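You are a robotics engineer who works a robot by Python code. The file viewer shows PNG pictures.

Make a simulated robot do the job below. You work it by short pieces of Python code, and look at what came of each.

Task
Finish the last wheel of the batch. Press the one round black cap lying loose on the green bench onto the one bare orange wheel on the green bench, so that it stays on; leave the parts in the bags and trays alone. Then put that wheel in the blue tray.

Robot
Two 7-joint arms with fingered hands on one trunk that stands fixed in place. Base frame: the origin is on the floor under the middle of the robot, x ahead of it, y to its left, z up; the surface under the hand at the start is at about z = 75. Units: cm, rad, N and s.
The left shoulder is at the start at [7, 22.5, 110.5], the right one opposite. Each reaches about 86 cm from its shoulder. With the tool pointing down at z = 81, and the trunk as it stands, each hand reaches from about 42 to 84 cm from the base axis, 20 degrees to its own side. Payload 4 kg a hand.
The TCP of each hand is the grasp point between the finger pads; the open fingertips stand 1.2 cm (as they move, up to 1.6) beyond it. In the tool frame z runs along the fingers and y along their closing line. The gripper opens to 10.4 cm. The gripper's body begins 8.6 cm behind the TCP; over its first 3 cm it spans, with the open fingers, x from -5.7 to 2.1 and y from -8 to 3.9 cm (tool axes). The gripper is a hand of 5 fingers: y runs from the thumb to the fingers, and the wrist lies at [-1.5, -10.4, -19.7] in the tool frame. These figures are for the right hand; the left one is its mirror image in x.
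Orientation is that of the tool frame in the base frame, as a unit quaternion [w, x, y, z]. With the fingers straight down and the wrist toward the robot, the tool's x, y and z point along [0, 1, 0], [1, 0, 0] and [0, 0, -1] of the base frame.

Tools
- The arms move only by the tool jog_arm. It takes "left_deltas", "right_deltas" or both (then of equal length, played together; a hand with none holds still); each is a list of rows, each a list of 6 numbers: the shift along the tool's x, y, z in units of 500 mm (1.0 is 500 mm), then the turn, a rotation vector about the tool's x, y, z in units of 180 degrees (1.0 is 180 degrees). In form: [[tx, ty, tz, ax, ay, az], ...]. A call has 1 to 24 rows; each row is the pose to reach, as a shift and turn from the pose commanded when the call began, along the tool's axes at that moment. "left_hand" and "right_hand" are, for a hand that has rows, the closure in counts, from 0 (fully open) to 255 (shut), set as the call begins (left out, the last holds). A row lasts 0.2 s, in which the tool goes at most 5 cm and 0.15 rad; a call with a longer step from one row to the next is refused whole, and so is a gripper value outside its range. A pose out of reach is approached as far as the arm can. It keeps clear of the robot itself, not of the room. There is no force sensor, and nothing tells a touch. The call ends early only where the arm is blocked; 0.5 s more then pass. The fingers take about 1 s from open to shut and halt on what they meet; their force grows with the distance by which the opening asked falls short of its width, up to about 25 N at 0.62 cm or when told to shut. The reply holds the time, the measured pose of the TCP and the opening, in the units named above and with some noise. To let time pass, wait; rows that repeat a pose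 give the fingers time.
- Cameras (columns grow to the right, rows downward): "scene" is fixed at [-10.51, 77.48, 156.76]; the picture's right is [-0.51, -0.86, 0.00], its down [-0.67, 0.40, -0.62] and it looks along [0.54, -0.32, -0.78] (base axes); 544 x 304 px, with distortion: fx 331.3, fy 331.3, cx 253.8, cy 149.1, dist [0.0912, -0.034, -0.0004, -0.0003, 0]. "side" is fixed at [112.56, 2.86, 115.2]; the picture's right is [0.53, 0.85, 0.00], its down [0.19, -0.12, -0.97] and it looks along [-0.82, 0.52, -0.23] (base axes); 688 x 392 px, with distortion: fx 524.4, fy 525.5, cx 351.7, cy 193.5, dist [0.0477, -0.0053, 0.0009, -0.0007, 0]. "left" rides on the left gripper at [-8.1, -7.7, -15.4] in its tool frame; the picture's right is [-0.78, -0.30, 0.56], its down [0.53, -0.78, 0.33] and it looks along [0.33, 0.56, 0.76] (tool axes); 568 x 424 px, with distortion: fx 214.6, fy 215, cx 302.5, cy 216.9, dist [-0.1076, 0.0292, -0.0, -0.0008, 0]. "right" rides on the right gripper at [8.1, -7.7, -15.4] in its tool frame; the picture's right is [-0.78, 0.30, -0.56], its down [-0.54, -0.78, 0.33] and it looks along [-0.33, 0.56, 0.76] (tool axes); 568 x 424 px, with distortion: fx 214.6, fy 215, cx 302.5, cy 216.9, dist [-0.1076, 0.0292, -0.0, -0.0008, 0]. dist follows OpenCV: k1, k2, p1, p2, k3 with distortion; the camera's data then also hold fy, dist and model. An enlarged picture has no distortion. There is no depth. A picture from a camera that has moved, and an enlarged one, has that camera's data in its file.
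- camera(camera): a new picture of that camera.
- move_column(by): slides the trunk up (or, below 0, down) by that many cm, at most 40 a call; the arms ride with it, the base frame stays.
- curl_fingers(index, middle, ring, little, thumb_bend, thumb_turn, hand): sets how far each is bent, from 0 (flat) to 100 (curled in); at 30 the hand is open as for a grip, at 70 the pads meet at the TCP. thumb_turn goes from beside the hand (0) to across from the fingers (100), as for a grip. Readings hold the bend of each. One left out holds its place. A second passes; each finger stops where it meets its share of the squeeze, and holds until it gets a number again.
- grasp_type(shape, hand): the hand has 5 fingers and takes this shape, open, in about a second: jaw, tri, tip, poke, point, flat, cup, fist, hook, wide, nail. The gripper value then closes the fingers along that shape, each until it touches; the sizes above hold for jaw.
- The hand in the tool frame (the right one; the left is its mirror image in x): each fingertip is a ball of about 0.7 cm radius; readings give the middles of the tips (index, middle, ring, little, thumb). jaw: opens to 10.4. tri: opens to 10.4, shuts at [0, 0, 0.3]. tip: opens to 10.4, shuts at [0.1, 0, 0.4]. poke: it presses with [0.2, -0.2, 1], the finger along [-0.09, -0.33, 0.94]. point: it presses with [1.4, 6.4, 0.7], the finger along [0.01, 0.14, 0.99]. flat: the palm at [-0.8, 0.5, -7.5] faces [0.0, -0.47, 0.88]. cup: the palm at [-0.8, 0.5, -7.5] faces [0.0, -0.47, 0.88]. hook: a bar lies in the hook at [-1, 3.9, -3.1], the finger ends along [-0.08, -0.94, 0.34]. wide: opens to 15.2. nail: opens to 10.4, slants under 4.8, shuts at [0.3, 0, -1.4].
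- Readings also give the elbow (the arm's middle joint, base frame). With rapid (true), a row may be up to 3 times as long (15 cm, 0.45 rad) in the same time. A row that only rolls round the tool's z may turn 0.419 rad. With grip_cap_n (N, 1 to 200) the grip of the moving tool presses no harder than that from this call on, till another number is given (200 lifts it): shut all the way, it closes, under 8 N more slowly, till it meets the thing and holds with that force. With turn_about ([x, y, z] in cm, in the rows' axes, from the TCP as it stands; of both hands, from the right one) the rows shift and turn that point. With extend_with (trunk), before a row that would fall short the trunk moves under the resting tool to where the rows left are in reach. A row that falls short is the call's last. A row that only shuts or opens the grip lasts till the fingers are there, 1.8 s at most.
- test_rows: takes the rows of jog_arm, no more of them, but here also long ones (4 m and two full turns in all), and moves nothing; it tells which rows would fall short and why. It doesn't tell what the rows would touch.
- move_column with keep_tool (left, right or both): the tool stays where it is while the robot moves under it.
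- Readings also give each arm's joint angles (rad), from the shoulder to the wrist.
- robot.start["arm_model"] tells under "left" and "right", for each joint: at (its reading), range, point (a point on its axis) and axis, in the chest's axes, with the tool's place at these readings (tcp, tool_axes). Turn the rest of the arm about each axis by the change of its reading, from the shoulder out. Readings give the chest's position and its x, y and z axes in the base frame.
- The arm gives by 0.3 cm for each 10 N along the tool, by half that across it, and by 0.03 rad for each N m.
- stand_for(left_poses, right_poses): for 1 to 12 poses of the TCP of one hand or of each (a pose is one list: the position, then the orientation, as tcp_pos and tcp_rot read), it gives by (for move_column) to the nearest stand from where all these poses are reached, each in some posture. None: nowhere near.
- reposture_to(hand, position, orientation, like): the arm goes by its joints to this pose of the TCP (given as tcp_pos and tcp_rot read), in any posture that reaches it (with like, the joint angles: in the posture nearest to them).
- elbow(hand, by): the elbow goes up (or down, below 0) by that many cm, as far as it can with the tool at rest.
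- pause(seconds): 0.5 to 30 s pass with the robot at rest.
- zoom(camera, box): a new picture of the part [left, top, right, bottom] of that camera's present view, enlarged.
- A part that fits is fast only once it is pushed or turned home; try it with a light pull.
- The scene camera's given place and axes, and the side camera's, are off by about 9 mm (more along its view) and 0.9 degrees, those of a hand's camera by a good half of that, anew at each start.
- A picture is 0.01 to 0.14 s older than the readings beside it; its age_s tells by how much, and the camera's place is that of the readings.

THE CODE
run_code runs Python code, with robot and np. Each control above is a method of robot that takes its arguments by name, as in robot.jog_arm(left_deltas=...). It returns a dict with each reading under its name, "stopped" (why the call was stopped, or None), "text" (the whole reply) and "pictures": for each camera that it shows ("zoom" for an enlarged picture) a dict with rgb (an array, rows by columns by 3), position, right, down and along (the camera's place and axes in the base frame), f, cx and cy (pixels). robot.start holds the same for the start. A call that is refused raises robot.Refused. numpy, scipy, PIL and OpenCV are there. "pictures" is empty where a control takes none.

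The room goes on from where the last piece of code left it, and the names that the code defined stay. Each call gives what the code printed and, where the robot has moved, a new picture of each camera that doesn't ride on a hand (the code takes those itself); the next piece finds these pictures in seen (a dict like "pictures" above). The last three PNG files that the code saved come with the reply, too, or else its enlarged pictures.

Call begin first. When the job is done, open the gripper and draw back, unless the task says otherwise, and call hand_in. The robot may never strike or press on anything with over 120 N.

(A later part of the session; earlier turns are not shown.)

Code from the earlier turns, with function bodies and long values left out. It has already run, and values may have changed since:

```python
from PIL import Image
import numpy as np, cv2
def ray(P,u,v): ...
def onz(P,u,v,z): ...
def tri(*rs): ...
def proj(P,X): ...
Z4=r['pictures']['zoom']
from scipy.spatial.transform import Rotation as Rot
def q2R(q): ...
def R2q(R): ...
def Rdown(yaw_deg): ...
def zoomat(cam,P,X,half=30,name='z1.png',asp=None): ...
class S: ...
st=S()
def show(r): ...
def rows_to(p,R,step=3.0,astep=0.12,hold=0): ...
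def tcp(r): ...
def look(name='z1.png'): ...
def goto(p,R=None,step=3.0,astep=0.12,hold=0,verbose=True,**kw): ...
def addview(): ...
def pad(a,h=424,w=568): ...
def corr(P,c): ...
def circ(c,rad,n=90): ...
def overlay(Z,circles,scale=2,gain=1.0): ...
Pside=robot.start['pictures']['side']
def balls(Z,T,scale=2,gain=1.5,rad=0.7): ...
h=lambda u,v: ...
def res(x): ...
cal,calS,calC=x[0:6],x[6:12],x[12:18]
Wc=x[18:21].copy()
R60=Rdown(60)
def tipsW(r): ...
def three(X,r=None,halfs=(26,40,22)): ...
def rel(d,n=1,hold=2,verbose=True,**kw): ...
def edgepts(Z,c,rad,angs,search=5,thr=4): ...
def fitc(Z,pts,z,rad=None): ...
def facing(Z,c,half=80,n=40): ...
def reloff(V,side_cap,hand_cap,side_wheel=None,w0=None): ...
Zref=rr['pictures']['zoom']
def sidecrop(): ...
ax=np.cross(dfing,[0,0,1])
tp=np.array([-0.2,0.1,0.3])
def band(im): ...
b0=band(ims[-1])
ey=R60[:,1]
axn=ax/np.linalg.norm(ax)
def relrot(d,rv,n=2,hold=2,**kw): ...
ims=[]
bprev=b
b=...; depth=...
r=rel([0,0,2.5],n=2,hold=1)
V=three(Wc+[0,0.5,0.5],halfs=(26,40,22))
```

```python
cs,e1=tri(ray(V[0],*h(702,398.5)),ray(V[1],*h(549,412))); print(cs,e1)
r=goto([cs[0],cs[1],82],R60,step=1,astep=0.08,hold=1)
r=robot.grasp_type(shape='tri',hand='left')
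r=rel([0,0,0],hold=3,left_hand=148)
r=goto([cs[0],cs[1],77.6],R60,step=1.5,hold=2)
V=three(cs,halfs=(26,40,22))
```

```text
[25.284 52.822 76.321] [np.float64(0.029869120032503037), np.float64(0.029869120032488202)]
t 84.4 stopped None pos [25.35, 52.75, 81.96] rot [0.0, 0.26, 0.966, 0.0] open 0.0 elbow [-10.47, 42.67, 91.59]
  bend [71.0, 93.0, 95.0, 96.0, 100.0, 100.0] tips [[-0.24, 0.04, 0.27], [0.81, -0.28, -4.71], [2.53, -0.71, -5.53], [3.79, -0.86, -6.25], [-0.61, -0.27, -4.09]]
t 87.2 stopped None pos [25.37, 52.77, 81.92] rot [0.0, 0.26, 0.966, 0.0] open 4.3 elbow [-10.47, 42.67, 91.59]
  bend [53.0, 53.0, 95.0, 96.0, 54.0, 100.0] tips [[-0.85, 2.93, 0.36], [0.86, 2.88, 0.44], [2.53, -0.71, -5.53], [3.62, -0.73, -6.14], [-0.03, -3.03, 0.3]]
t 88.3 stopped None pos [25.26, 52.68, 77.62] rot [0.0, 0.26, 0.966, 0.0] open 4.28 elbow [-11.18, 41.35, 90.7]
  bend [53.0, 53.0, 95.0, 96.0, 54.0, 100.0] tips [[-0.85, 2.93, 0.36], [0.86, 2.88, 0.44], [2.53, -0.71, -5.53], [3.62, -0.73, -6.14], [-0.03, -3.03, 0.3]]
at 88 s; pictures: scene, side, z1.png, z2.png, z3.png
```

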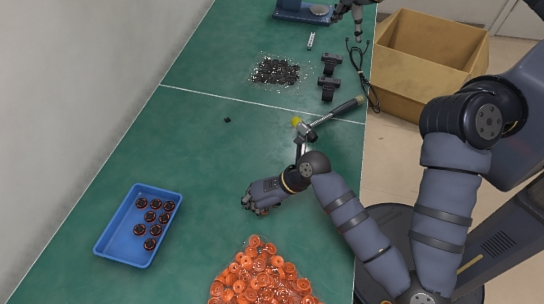

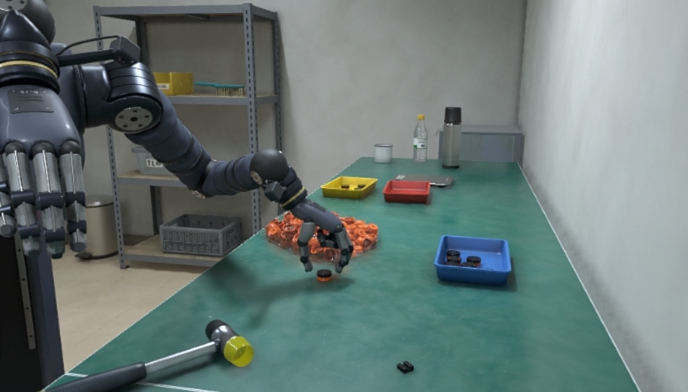

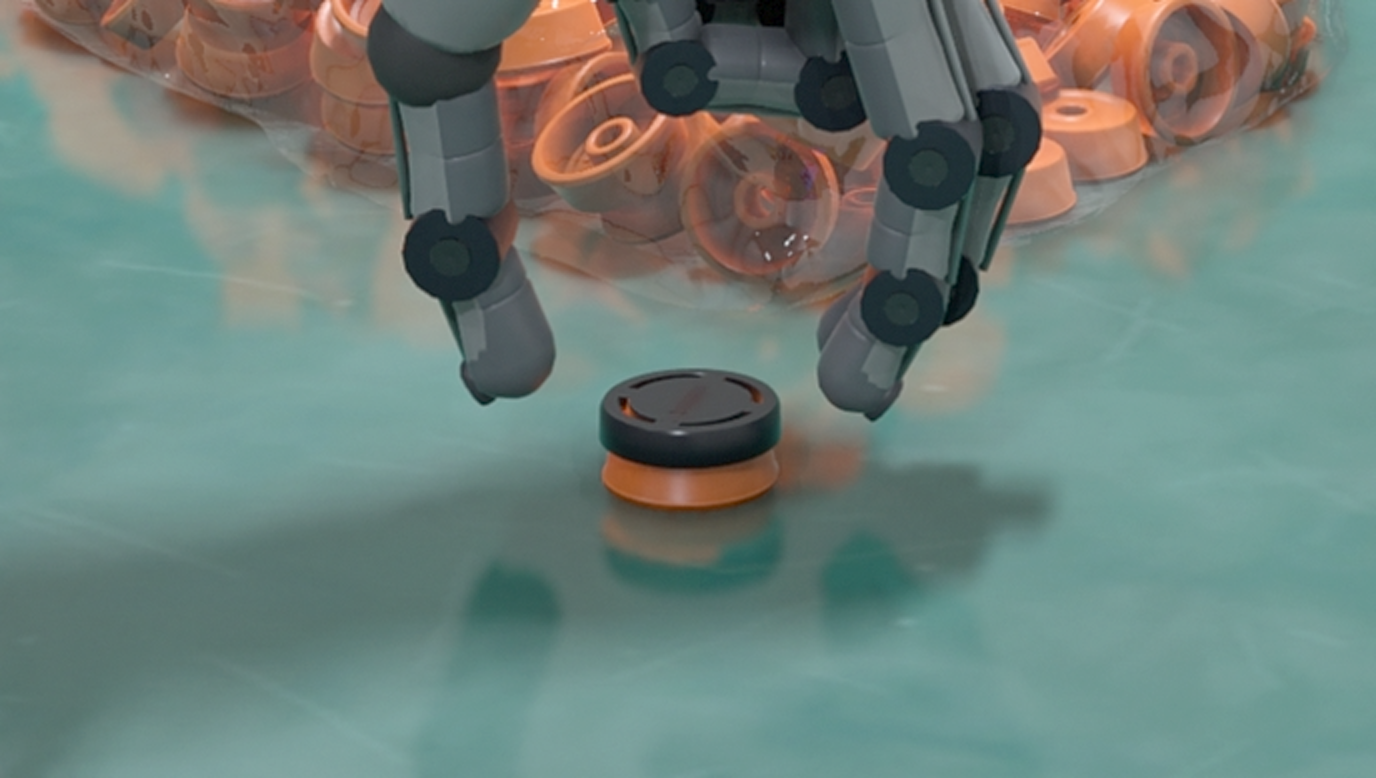

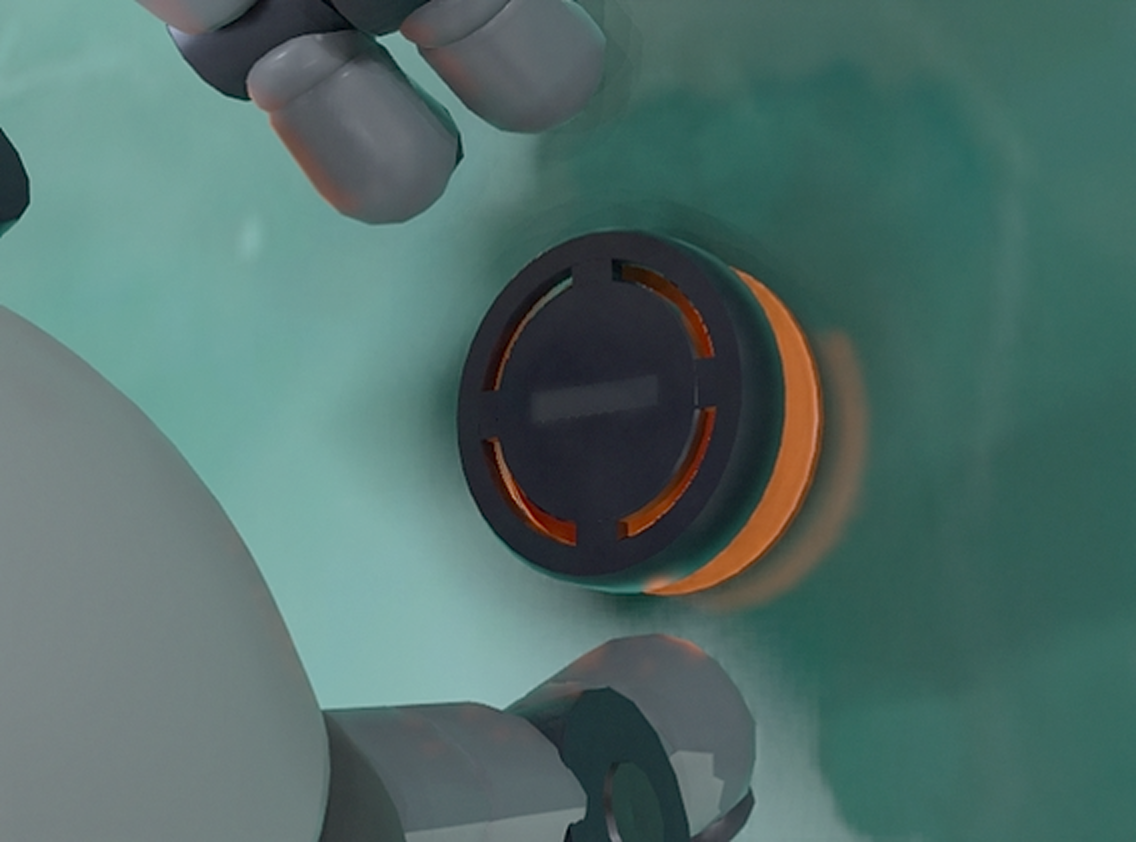

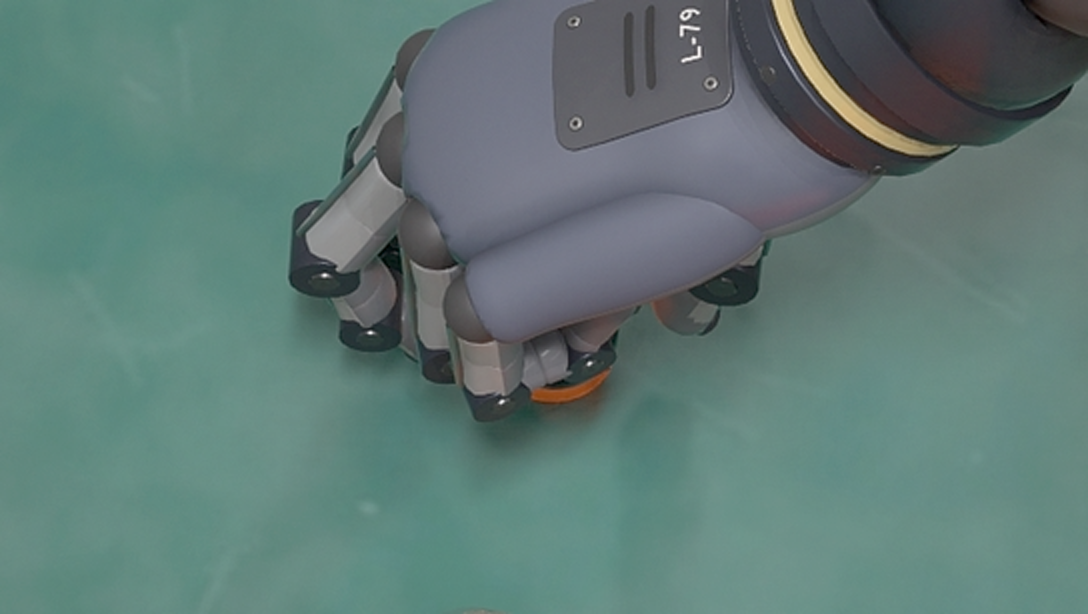

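```python
cs,e1=tri(ray(V[0],*h(690,398.5)),ray(V[1],*h(595,399))); p,R=tcp(r); ot=R60.T@(cs-p); print(cs,ot)
dxy=R60@np.array([ot[0],ot[1],0]); 
r=rel([dxy[0],dxy[1],-1.15],n=3,hold=2)
r=rel([0,0,0],hold=5,left_hand=255,grip_cap_n=5)
Va=three(cs,halfs=(26,40,22)); Image.open('z1.png').save('a.png')
r=rel([0,0,1.0],n=3,hold=3)
V=three(cs,halfs=(26,40,22)); Image.open('a.png').save('z3.png')
```

```text
[25.52  52.655 76.412] [-0.237  0.108  1.208]
t 89.4 stopped None pos [25.64, 52.84, 76.38] rot [0.0, 0.26, 0.966, 0.0] open 4.28 elbow [-11.1, 41.29, 90.23]
  bend [53.0, 53.0, 95.0, 96.0, 54.0, 100.0] tips [[-0.85, 2.93, 0.36], [0.86, 2.88, 0.44], [2.53, -0.71, -5.53], [3.62, -0.73, -6.14], [-0.03, -3.03, 0.3]]
t 91.4 stopped None pos [25.61, 52.82, 76.42] rot [0.0, 0.26, 0.966, 0.0] open 2.27 elbow [-11.2, 41.14, 90.06]
  bend [62.0, 60.0, 99.0, 100.0, 60.0, 100.0] tips [[-0.81, 1.67, 0.4], [0.85, 1.95, 0.38], [2.47, -0.61, -6.12], [3.57, -0.79, -6.71], [0.0, -2.11, 0.24]]
t 92.7 stopped None pos [25.58, 52.71, 77.57] rot [0.0, 0.26, 0.966, 0.0] open 2.37 elbow [-11.2, 41.49, 90.13]
  bend [62.0, 61.0, 99.0, 100.0, 60.0, 100.0] tips [[-0.89, 1.7, 0.34], [0.76, 1.96, 0.38], [2.47, -0.61, -6.12], [3.57, -0.79, -6.71], [0.02, -2.21, 0.31]]
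at 93 s; pictures: scene, side, z1.png, z2.png, z3.png
```

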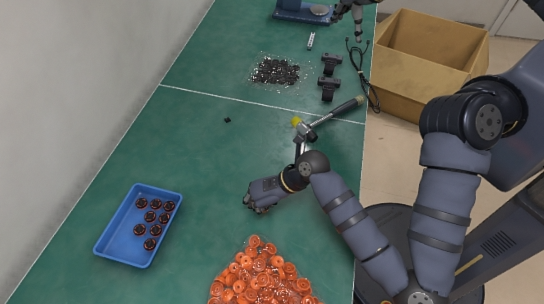

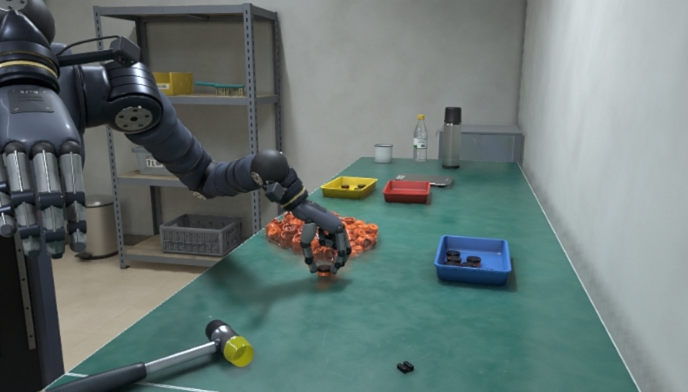

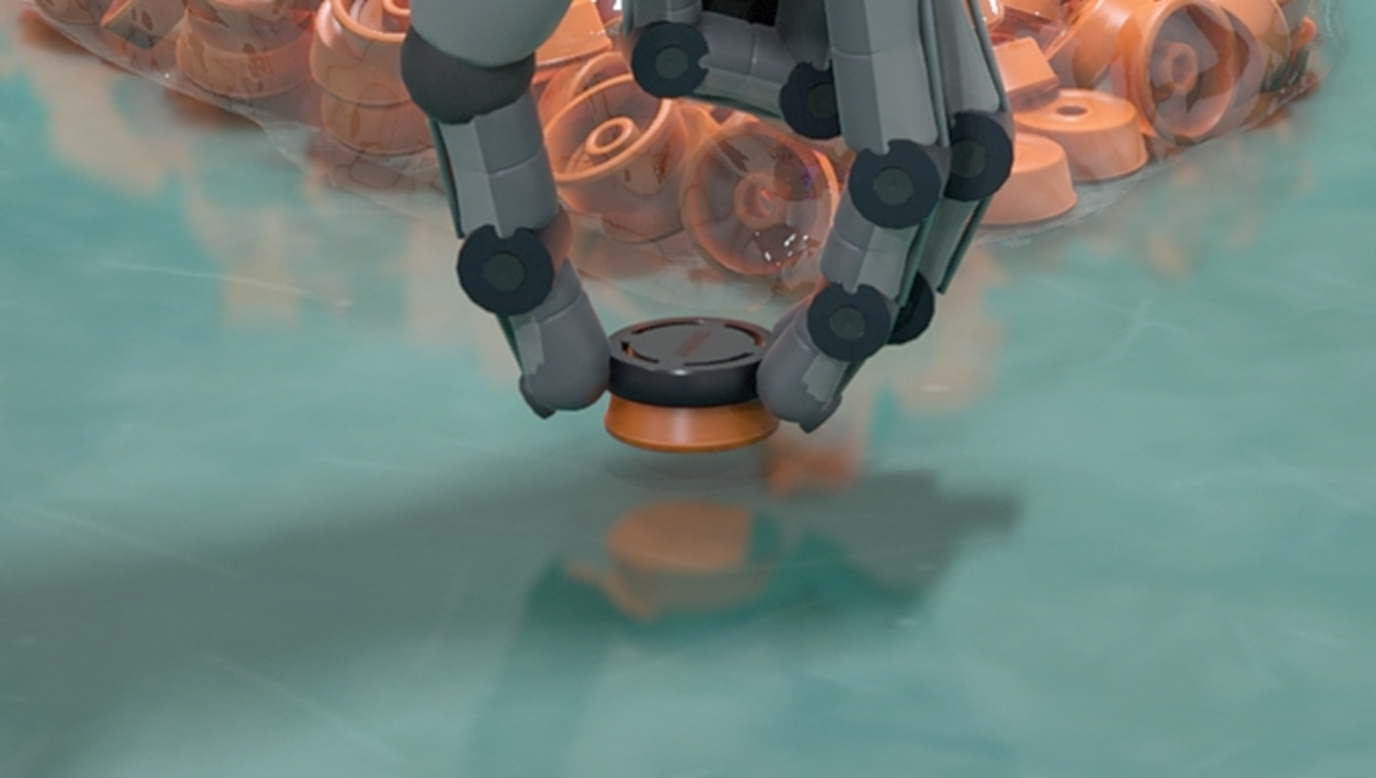

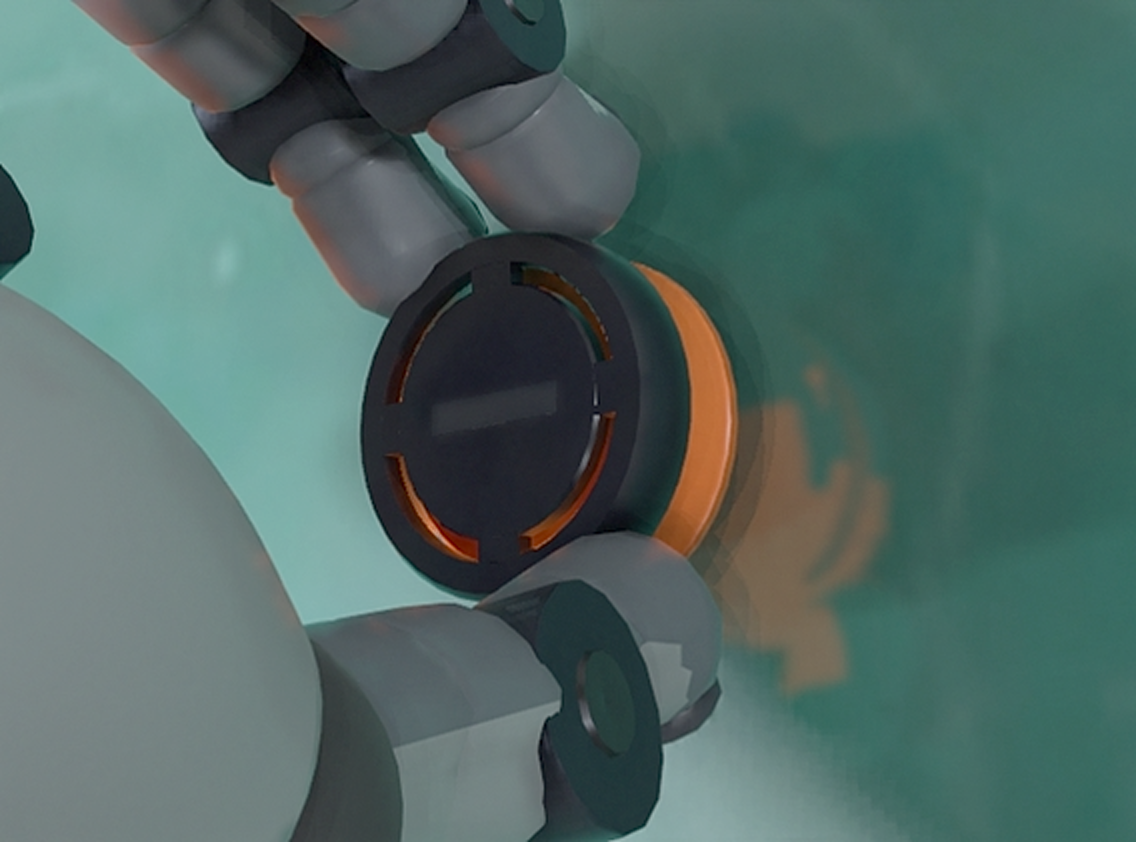

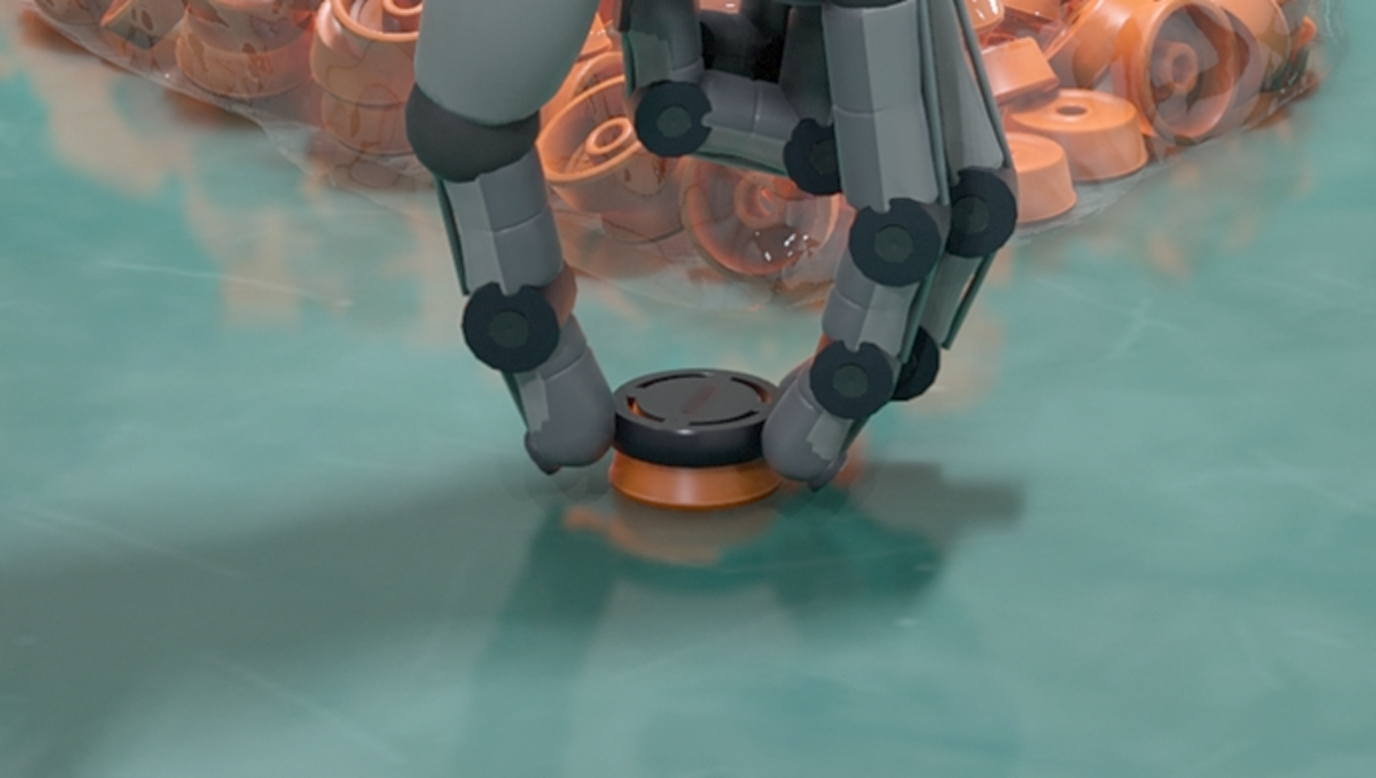

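```python
Z4c=corr(Z4,calC); Zr=corr(Zref,calS)
fin=[onz(Z4c,u,v,76.4) for u,v in [(259.5,96.5),(301,99.5),(339.5,105),(284.5,136),(326,141),(254.5,173),(301.5,175),(285.5,215.5)]]
print(np.array(fin))
print(tri(ray(Z4c,254.5,173),ray(Zr,*h(738,320))),tri(ray(Z4c,285.5,215.5),ray(Zr,*h(460,240))),tri(ray(Z4c,301.5,175),ray(Zr,*h(473,320))))
print('rim',tri(ray(Z4c,126,234),ray(Zr,*h(1190,78))),tri(ray(Z4c,277,284),ray(Zr,*h(315,14))),tri(ray(Z4c,246,41),ray(Zr,*h(1243,492))),tri(ray(Z4c,376,75),ray(Zr,*h(203,403))))
r=rel([0,0,7],n=5,hold=1)
for p in ([36,70,85],[34,86,83],[34,86,77]):
    print(robot.test_rows(left_deltas=rows_to(p,R60))['text'])
V=three(st.p+[0,0,-0.5],halfs=(26,40,22))
```

```text
[[42.857 80.669 76.4  ]
 [40.649 77.462 76.4  ]
 [38.344 74.601 76.4  ]
 [37.854 80.024 76.4  ]
 [35.529 76.976 76.4  ]
 [35.74  83.497 76.4  ]
 [33.509 80.002 76.4  ]
 [30.661 82.458 76.4  ]]
(array([35.796, 83.6  , 76.506]), [np.float64(0.147295644526337), np.float64(0.14729564452633764)]) (array([30.71, 82.56, 76.51]), [np.float64(0.14151696906789266), np.float64(0.14151696906788302)]) (array([33.569, 80.113, 76.497]), [np.float64(0.15074567468154237), np.float64(0.1507456746815418)])
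rim (array([34.963, 94.428, 78.28 ]), [np.float64(0.3075979178218089), np.float64(0.30759791782181817)]) (array([24.642, 84.925, 78.299]), [np.float64(0.10772008901118645), np.float64(0.10772008901120202)]) (array([48.28 , 80.094, 78.366]), [np.float64(0.44731752295472366), np.float64(0.44731752295471433)]) (array([38.218, 70.61 , 78.559]), [np.float64(0.06718916882456254), np.float64(0.06718916882459554)])
t 94.1 stopped None pos [25.55, 52.78, 84.48] rot [0.0, 0.26, 0.966, 0.0] open 2.37 elbow [-9.44, 43.9, 91.62]
  bend [63.0, 61.0, 99.0, 100.0, 60.0, 100.0] tips [[-0.89, 1.7, 0.34], [0.76, 1.96, 0.38], [2.47, -0.61, -6.12], [3.57, -0.79, -6.71], [0.02, -2.21, 0.31]]
every row is in reach
left fingertips at the last pose, as now bent (base frame): [[37.6, 71.0, 84.7], [36.2, 72.0, 84.7], [33.5, 70.7, 91.2], [32.5, 71.2, 91.8], [34.9, 68.1, 84.8]]
every row is in reach
left fingertips at the last pose, as now bent (base frame): [[35.6, 87.0, 82.7], [34.2, 88.0, 82.7], [31.5, 86.7, 89.2], [30.5, 87.2, 89.8], [32.9, 84.1, 82.8]]
every row is in reach
left fingertips at the last pose, as now bent (base frame): [[35.6, 87.0, 76.7], [34.2, 88.0, 76.7], [31.5, 86.7, 83.2], [30.5, 87.2, 83.8], [32.9, 84.1, 76.8]]
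at 94 s; pictures: scene, side, z1.png, z2.png, z3.png
```

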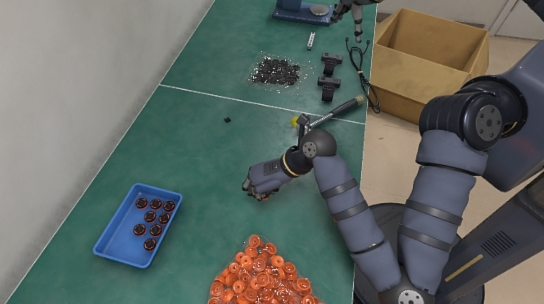

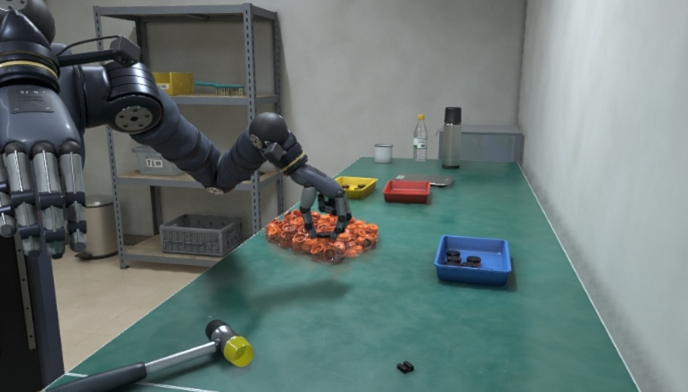

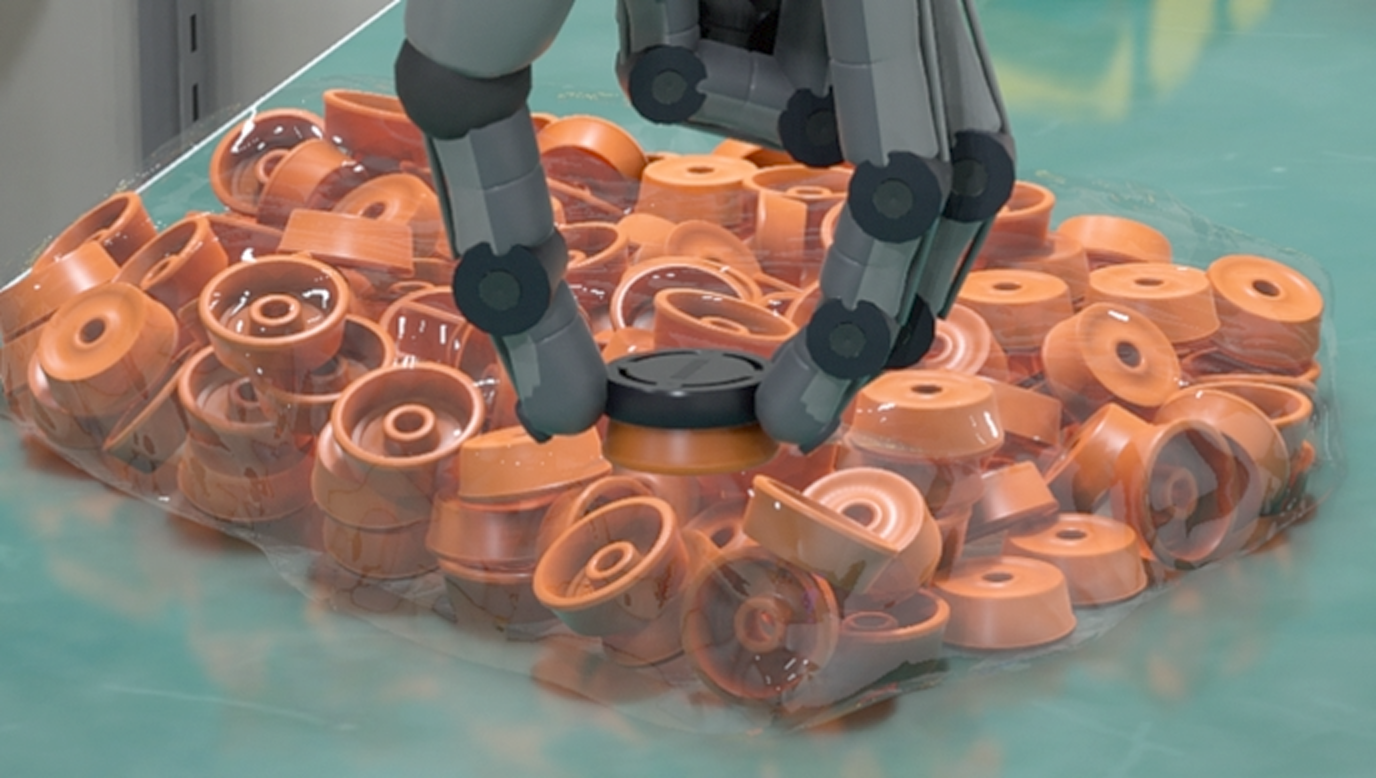

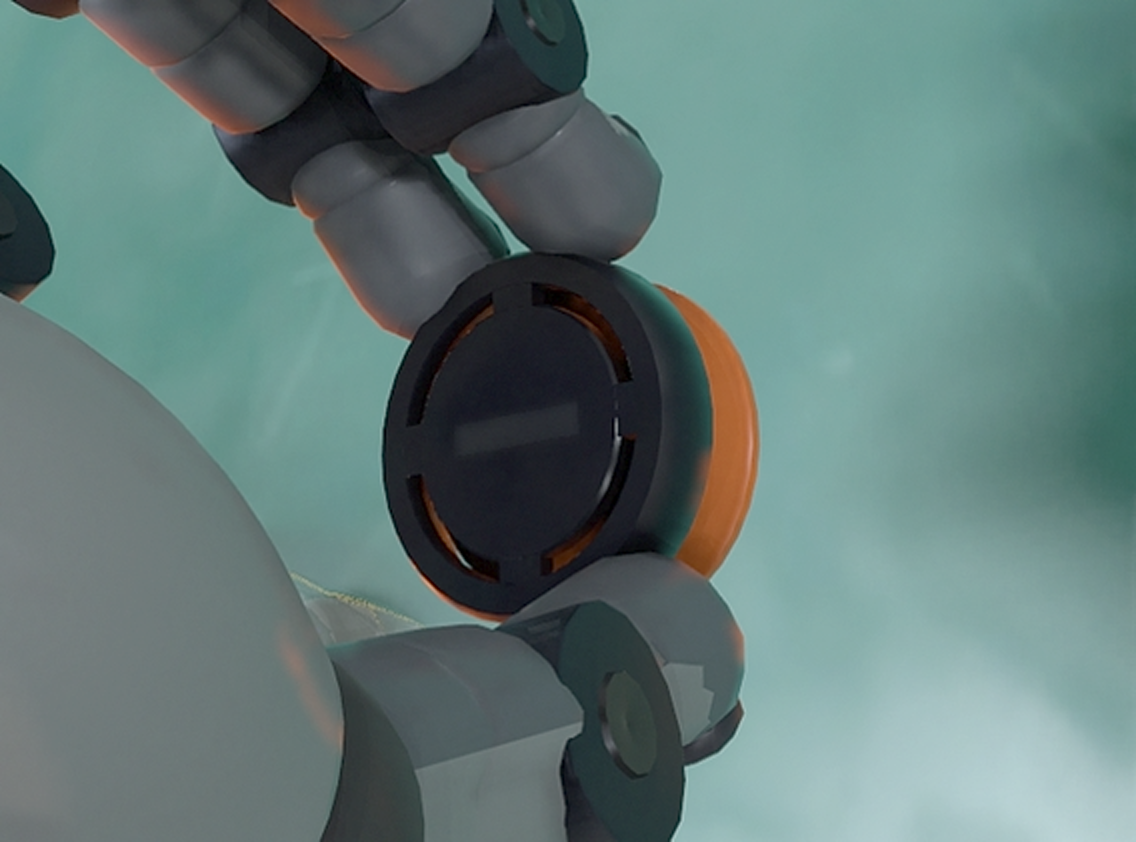

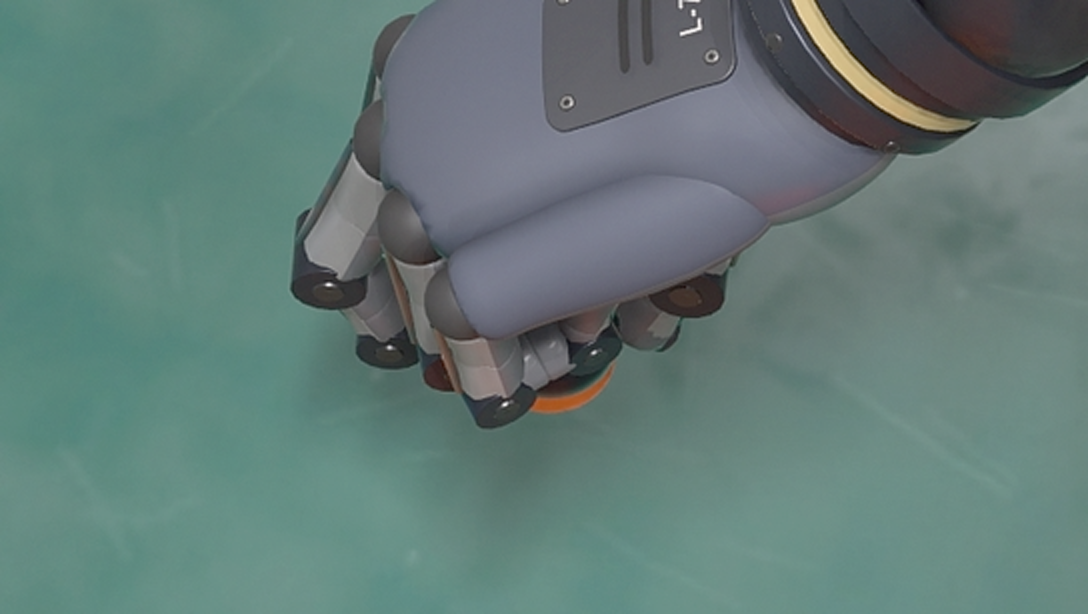

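```python
r=goto([35,73,85],R60,step=2,hold=2)
P=look('z1.png'); Pc=corr(P,cal)
Zf=corr(zoomat('left',Pc,[41.5,79,76],half=36,name=None),cal)
Image.fromarray(cv2.resize(np.clip(255*(Zf['rgb']/255.)**0.7,0,255).astype(np.uint8),None,fx=2,fy=2,interpolation=cv2.INTER_CUBIC)).save('z2.png')
Zs2=corr(zoomat('side',corr(Pside,calS),[35,78,80.5],half=38,name=None),calS)
Image.fromarray(cv2.resize(np.clip(255*(Zs2['rgb']/255.)**0.7,0,255).astype(np.uint8),None,fx=2,fy=2,interpolation=cv2.INTER_CUBIC)).save('z3.png')
```

```text
t 97.2 stopped None pos [35.01, 73.0, 85.0] rot [0.0, 0.26, 0.966, 0.0] open 2.26 elbow [1.09, 52.47, 97.56]
  bend [62.0, 61.0, 100.0, 100.0, 60.0, 100.0] tips [[-0.89, 1.7, 0.34], [0.89, 1.89, 0.4], [2.46, -0.46, -6.26], [3.67, -0.58, -6.86], [0.05, -2.09, 0.32]]
at 97 s; pictures: scene, side, z1.png, z2.png, z3.png
```

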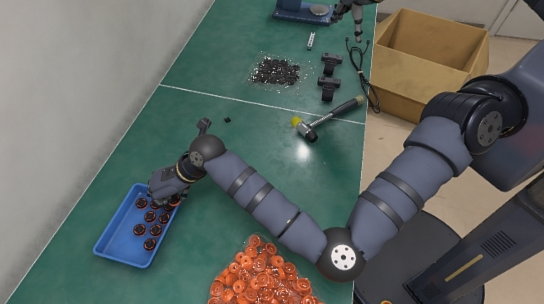

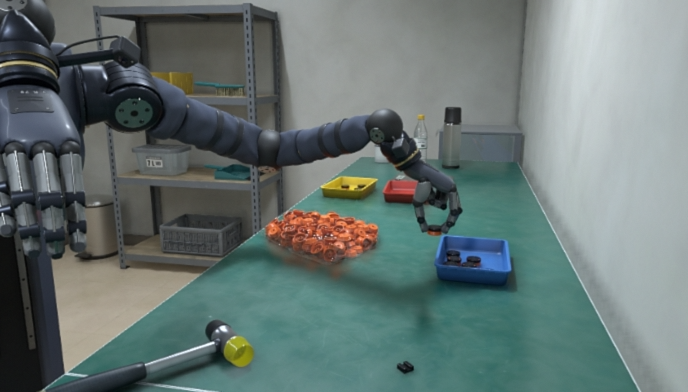

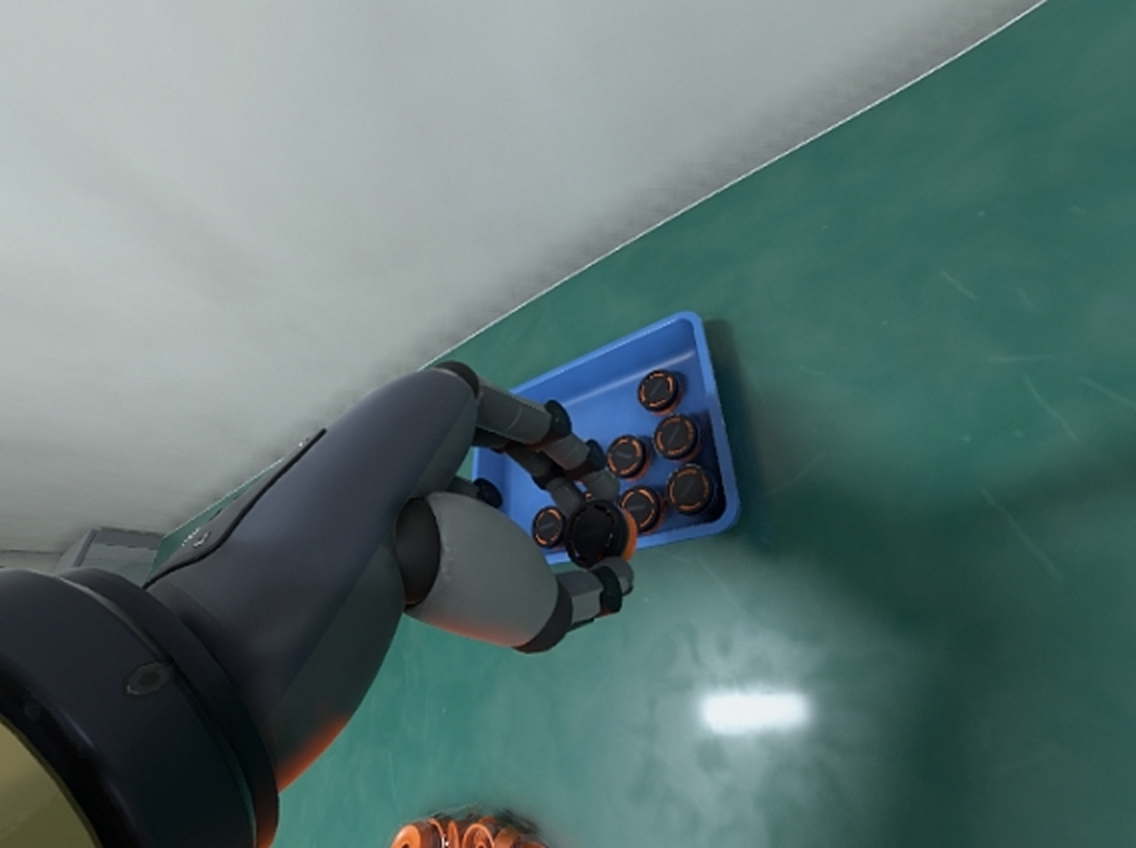

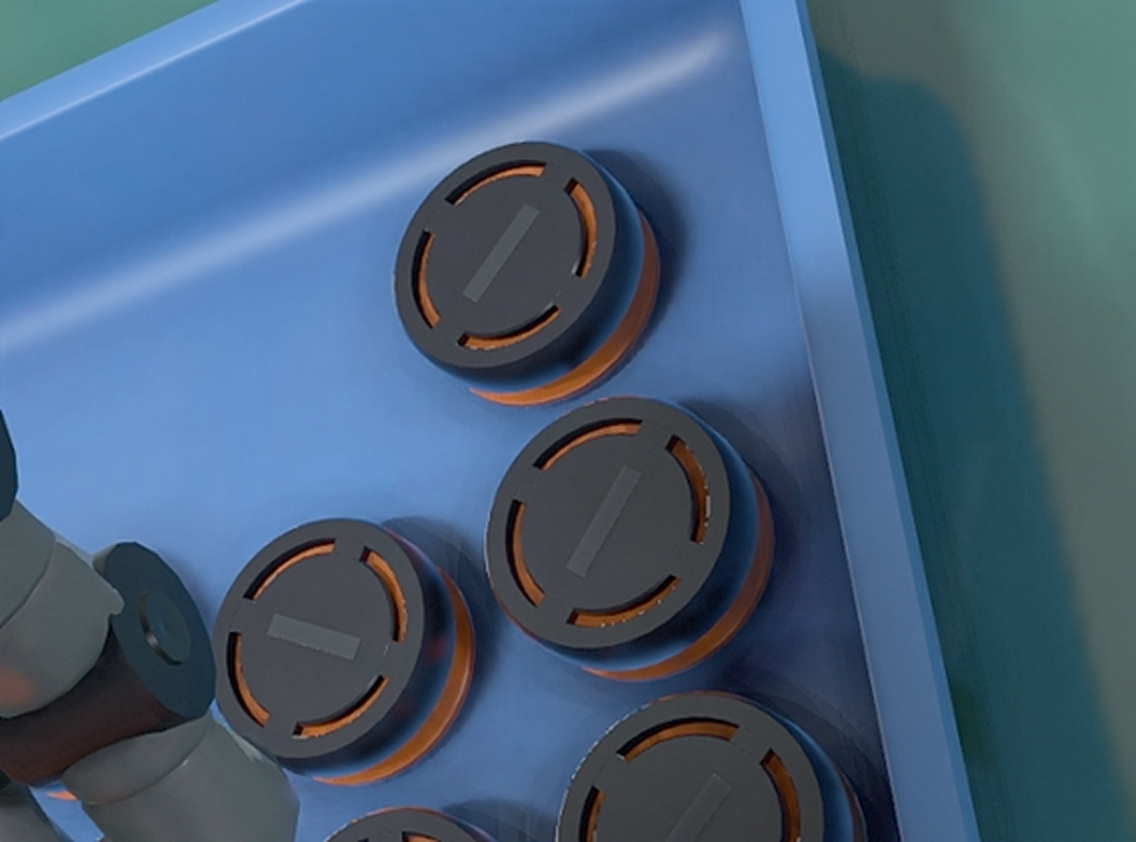

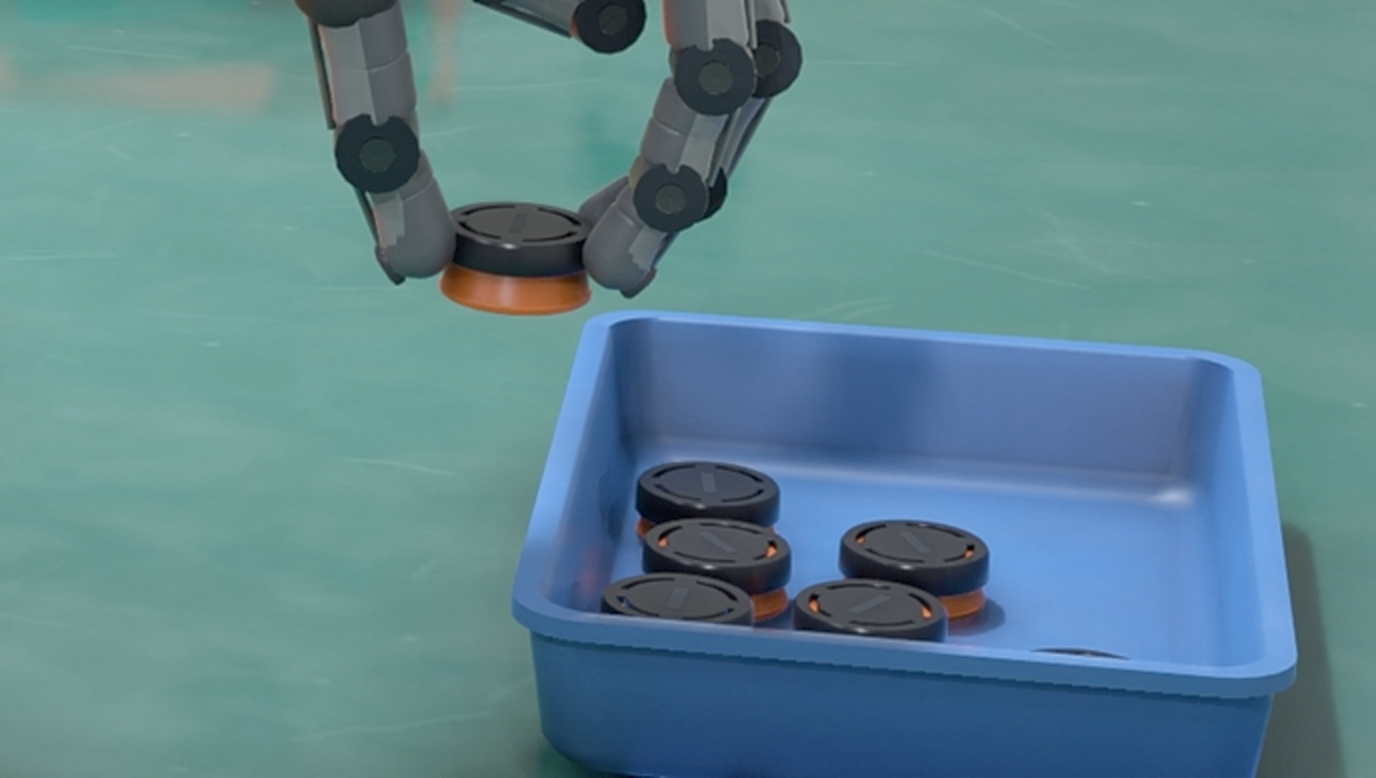

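```python
r=goto([33,55,85],R60,step=2,hold=0)
r=goto([33,55,77.0],R60,step=1.5,hold=2)
V=three(np.array([33,55,76.4]),halfs=(26,40,22))
```

```text
t 99.7 stopped None pos [32.97, 55.15, 85.16] rot [0.001, 0.259, 0.966, 0.002] open 2.26 elbow [-2.49, 49.81, 94.58]
  bend [62.0, 61.0, 100.0, 100.0, 60.0, 100.0] tips [[-0.89, 1.7, 0.34], [0.89, 1.89, 0.4], [2.51, -0.49, -6.47], [3.67, -0.58, -6.86], [0.05, -2.09, 0.32]]
t 101.4 stopped None pos [32.98, 54.78, 76.76] rot [0.001, 0.259, 0.966, 0.001] open 2.25 elbow [-4.23, 48.08, 92.53]
  bend [63.0, 61.0, 100.0, 100.0, 61.0, 100.0] tips [[-0.84, 1.59, 0.41], [0.95, 1.89, 0.27], [2.51, -0.49, -6.47], [3.67, -0.58, -6.86], [-0.01, -2.19, 0.3]]
at 101 s; pictures: scene, side, z1.png, z2.png, z3.png
```

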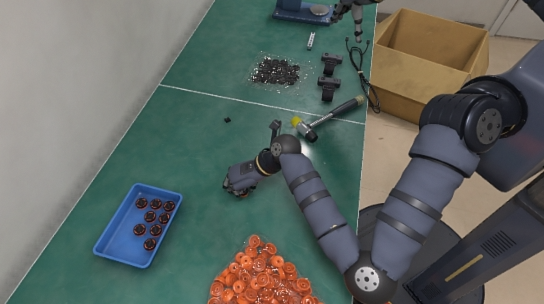

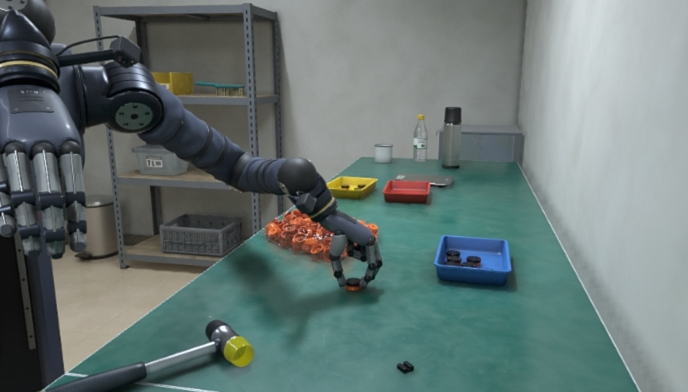

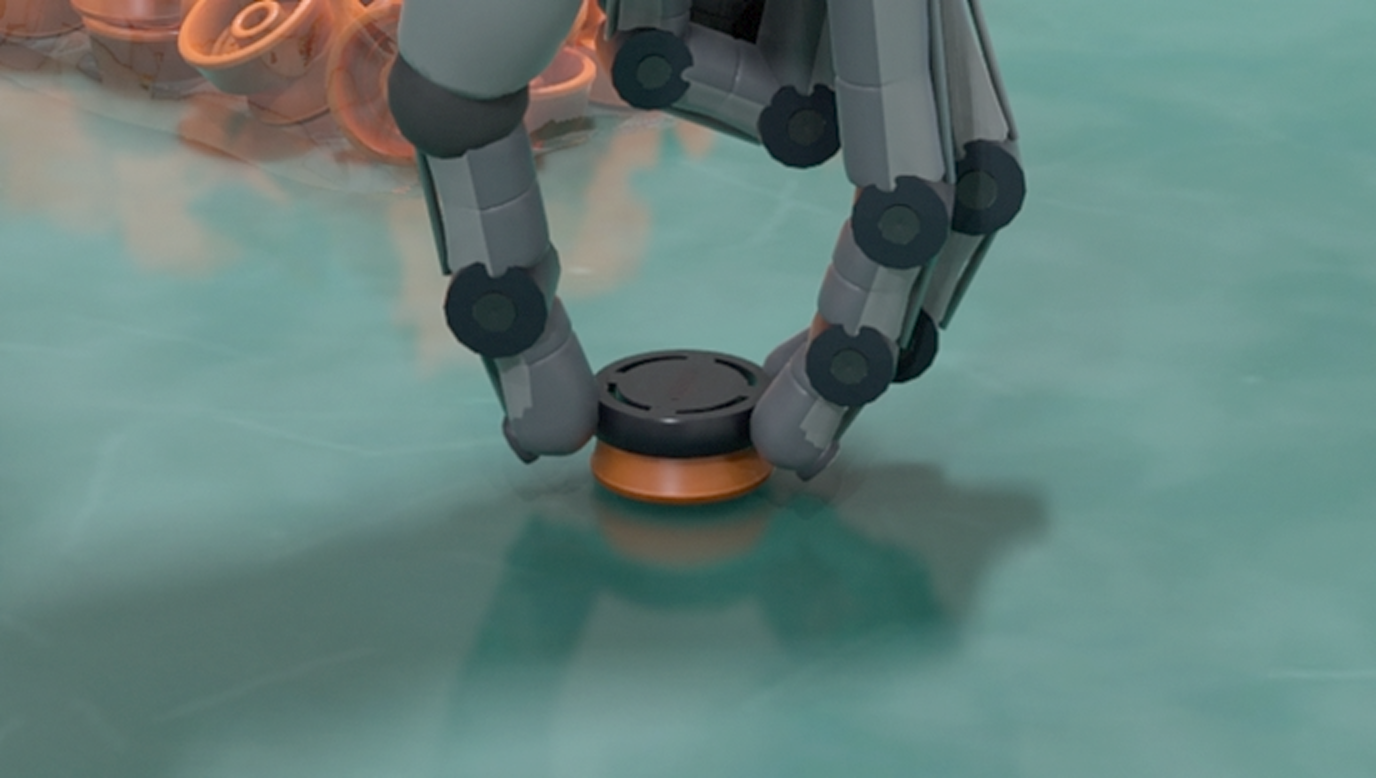

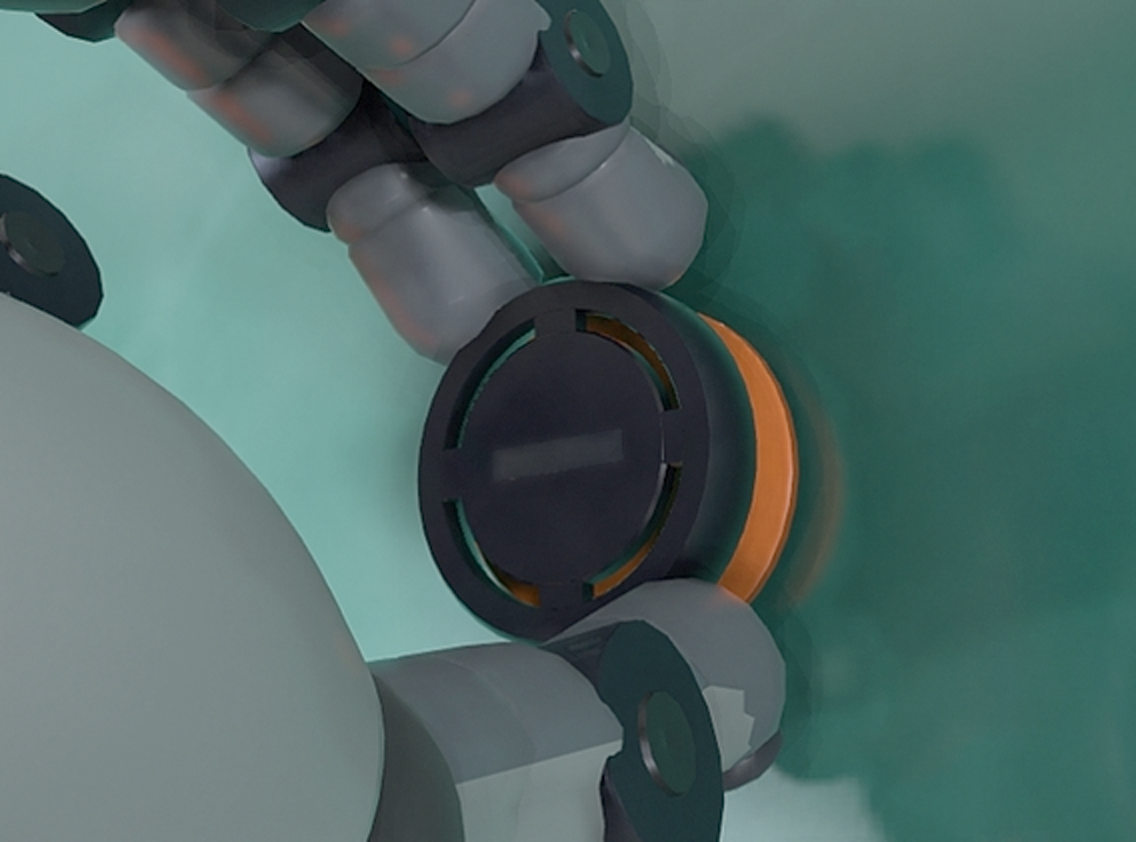

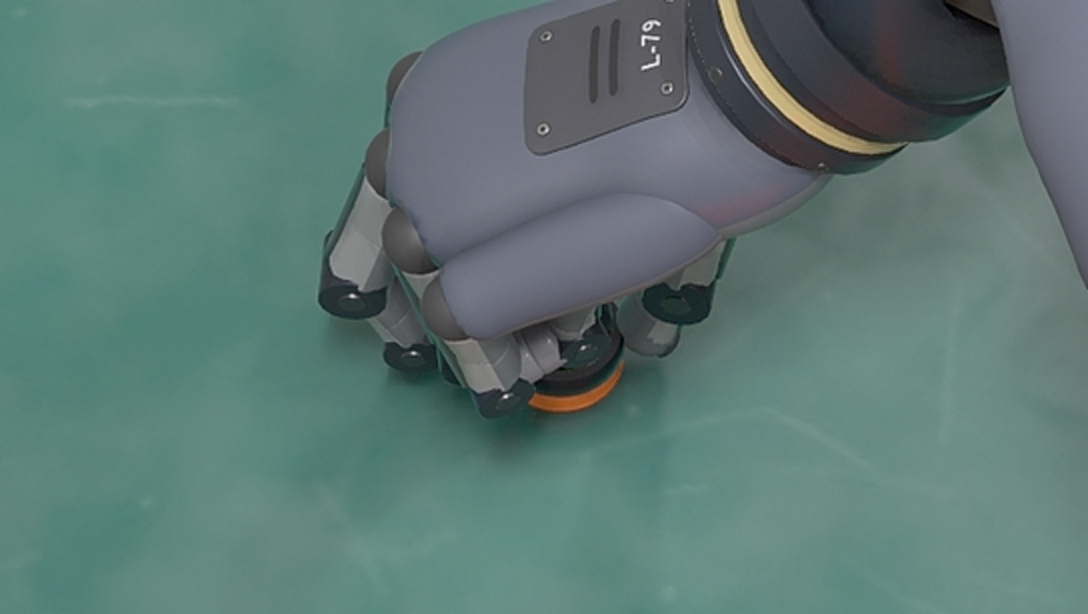

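```python
r=rel([0,0,-0.25],n=2,hold=2)
r=rel([0,0,0],hold=4,left_hand=148)
r=rel([0,0,5],n=4,hold=0,grip_cap_n=200)
r=robot.grasp_type(shape='poke',hand='left'); r=robot.pause(seconds=0.5); st.p=np.array(r['left_tcp_pos'])
Rp2=R60@Rot.from_rotvec(axn*np.radians(19)).as_matrix()
c0=np.array([32.9,54.7,76.35])
r=goto(c0+[0,0,2.2]-Rp2@tp,Rp2,step=1,astep=0.06,hold=3)
V=three(c0+[0,0,1],halfs=(26,40,22))
```

```text
t 102.3 stopped None pos [33.01, 54.96, 76.53] rot [0.001, 0.259, 0.966, -0.001] open 2.25 elbow [-4.45, 47.89, 92.61]
  bend [63.0, 61.0, 100.0, 100.0, 61.0, 100.0] tips [[-0.84, 1.59, 0.41], [0.95, 1.89, 0.27], [2.51, -0.49, -6.47], [3.67, -0.58, -6.86], [-0.01, -2.19, 0.3]]
t 104.4 stopped None pos [33.01, 54.96, 76.52] rot [0.001, 0.259, 0.966, -0.001] open 4.44 elbow [-4.39, 48.2, 92.57]
  bend [53.0, 53.0, 95.0, 96.0, 51.0, 100.0] tips [[-0.89, 2.92, 0.36], [0.93, 2.89, 0.48], [2.5, -0.7, -5.48], [3.64, -0.81, -6.18], [-0.06, -2.97, 0.31]]
t 105.6 stopped None pos [33.0, 55.0, 81.56] rot [0.001, 0.259, 0.966, -0.001] open 4.44 elbow [-3.32, 48.96, 93.87]
  bend [53.0, 53.0, 95.0, 96.0, 51.0, 100.0] tips [[-0.89, 2.92, 0.36], [0.93, 2.89, 0.48], [2.5, -0.7, -5.48], [3.57, -0.81, -6.17], [-0.06, -2.97, 0.31]]
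t 109.7 stopped None pos [32.41, 54.61, 78.91] rot [0.079, 0.257, 0.953, 0.143] open 0.0 elbow [-8.92, 43.61, 90.83]
  bend [71.0, 93.0, 95.0, 96.0, 100.0, 100.0] tips [[-0.35, 0.03, 0.32], [0.87, -0.42, -4.7], [2.47, -0.71, -5.49], [3.61, -0.88, -6.19], [-0.58, -0.3, -4.16]]
at 110 s; pictures: scene, side, z1.png, z2.png, z3.png
```

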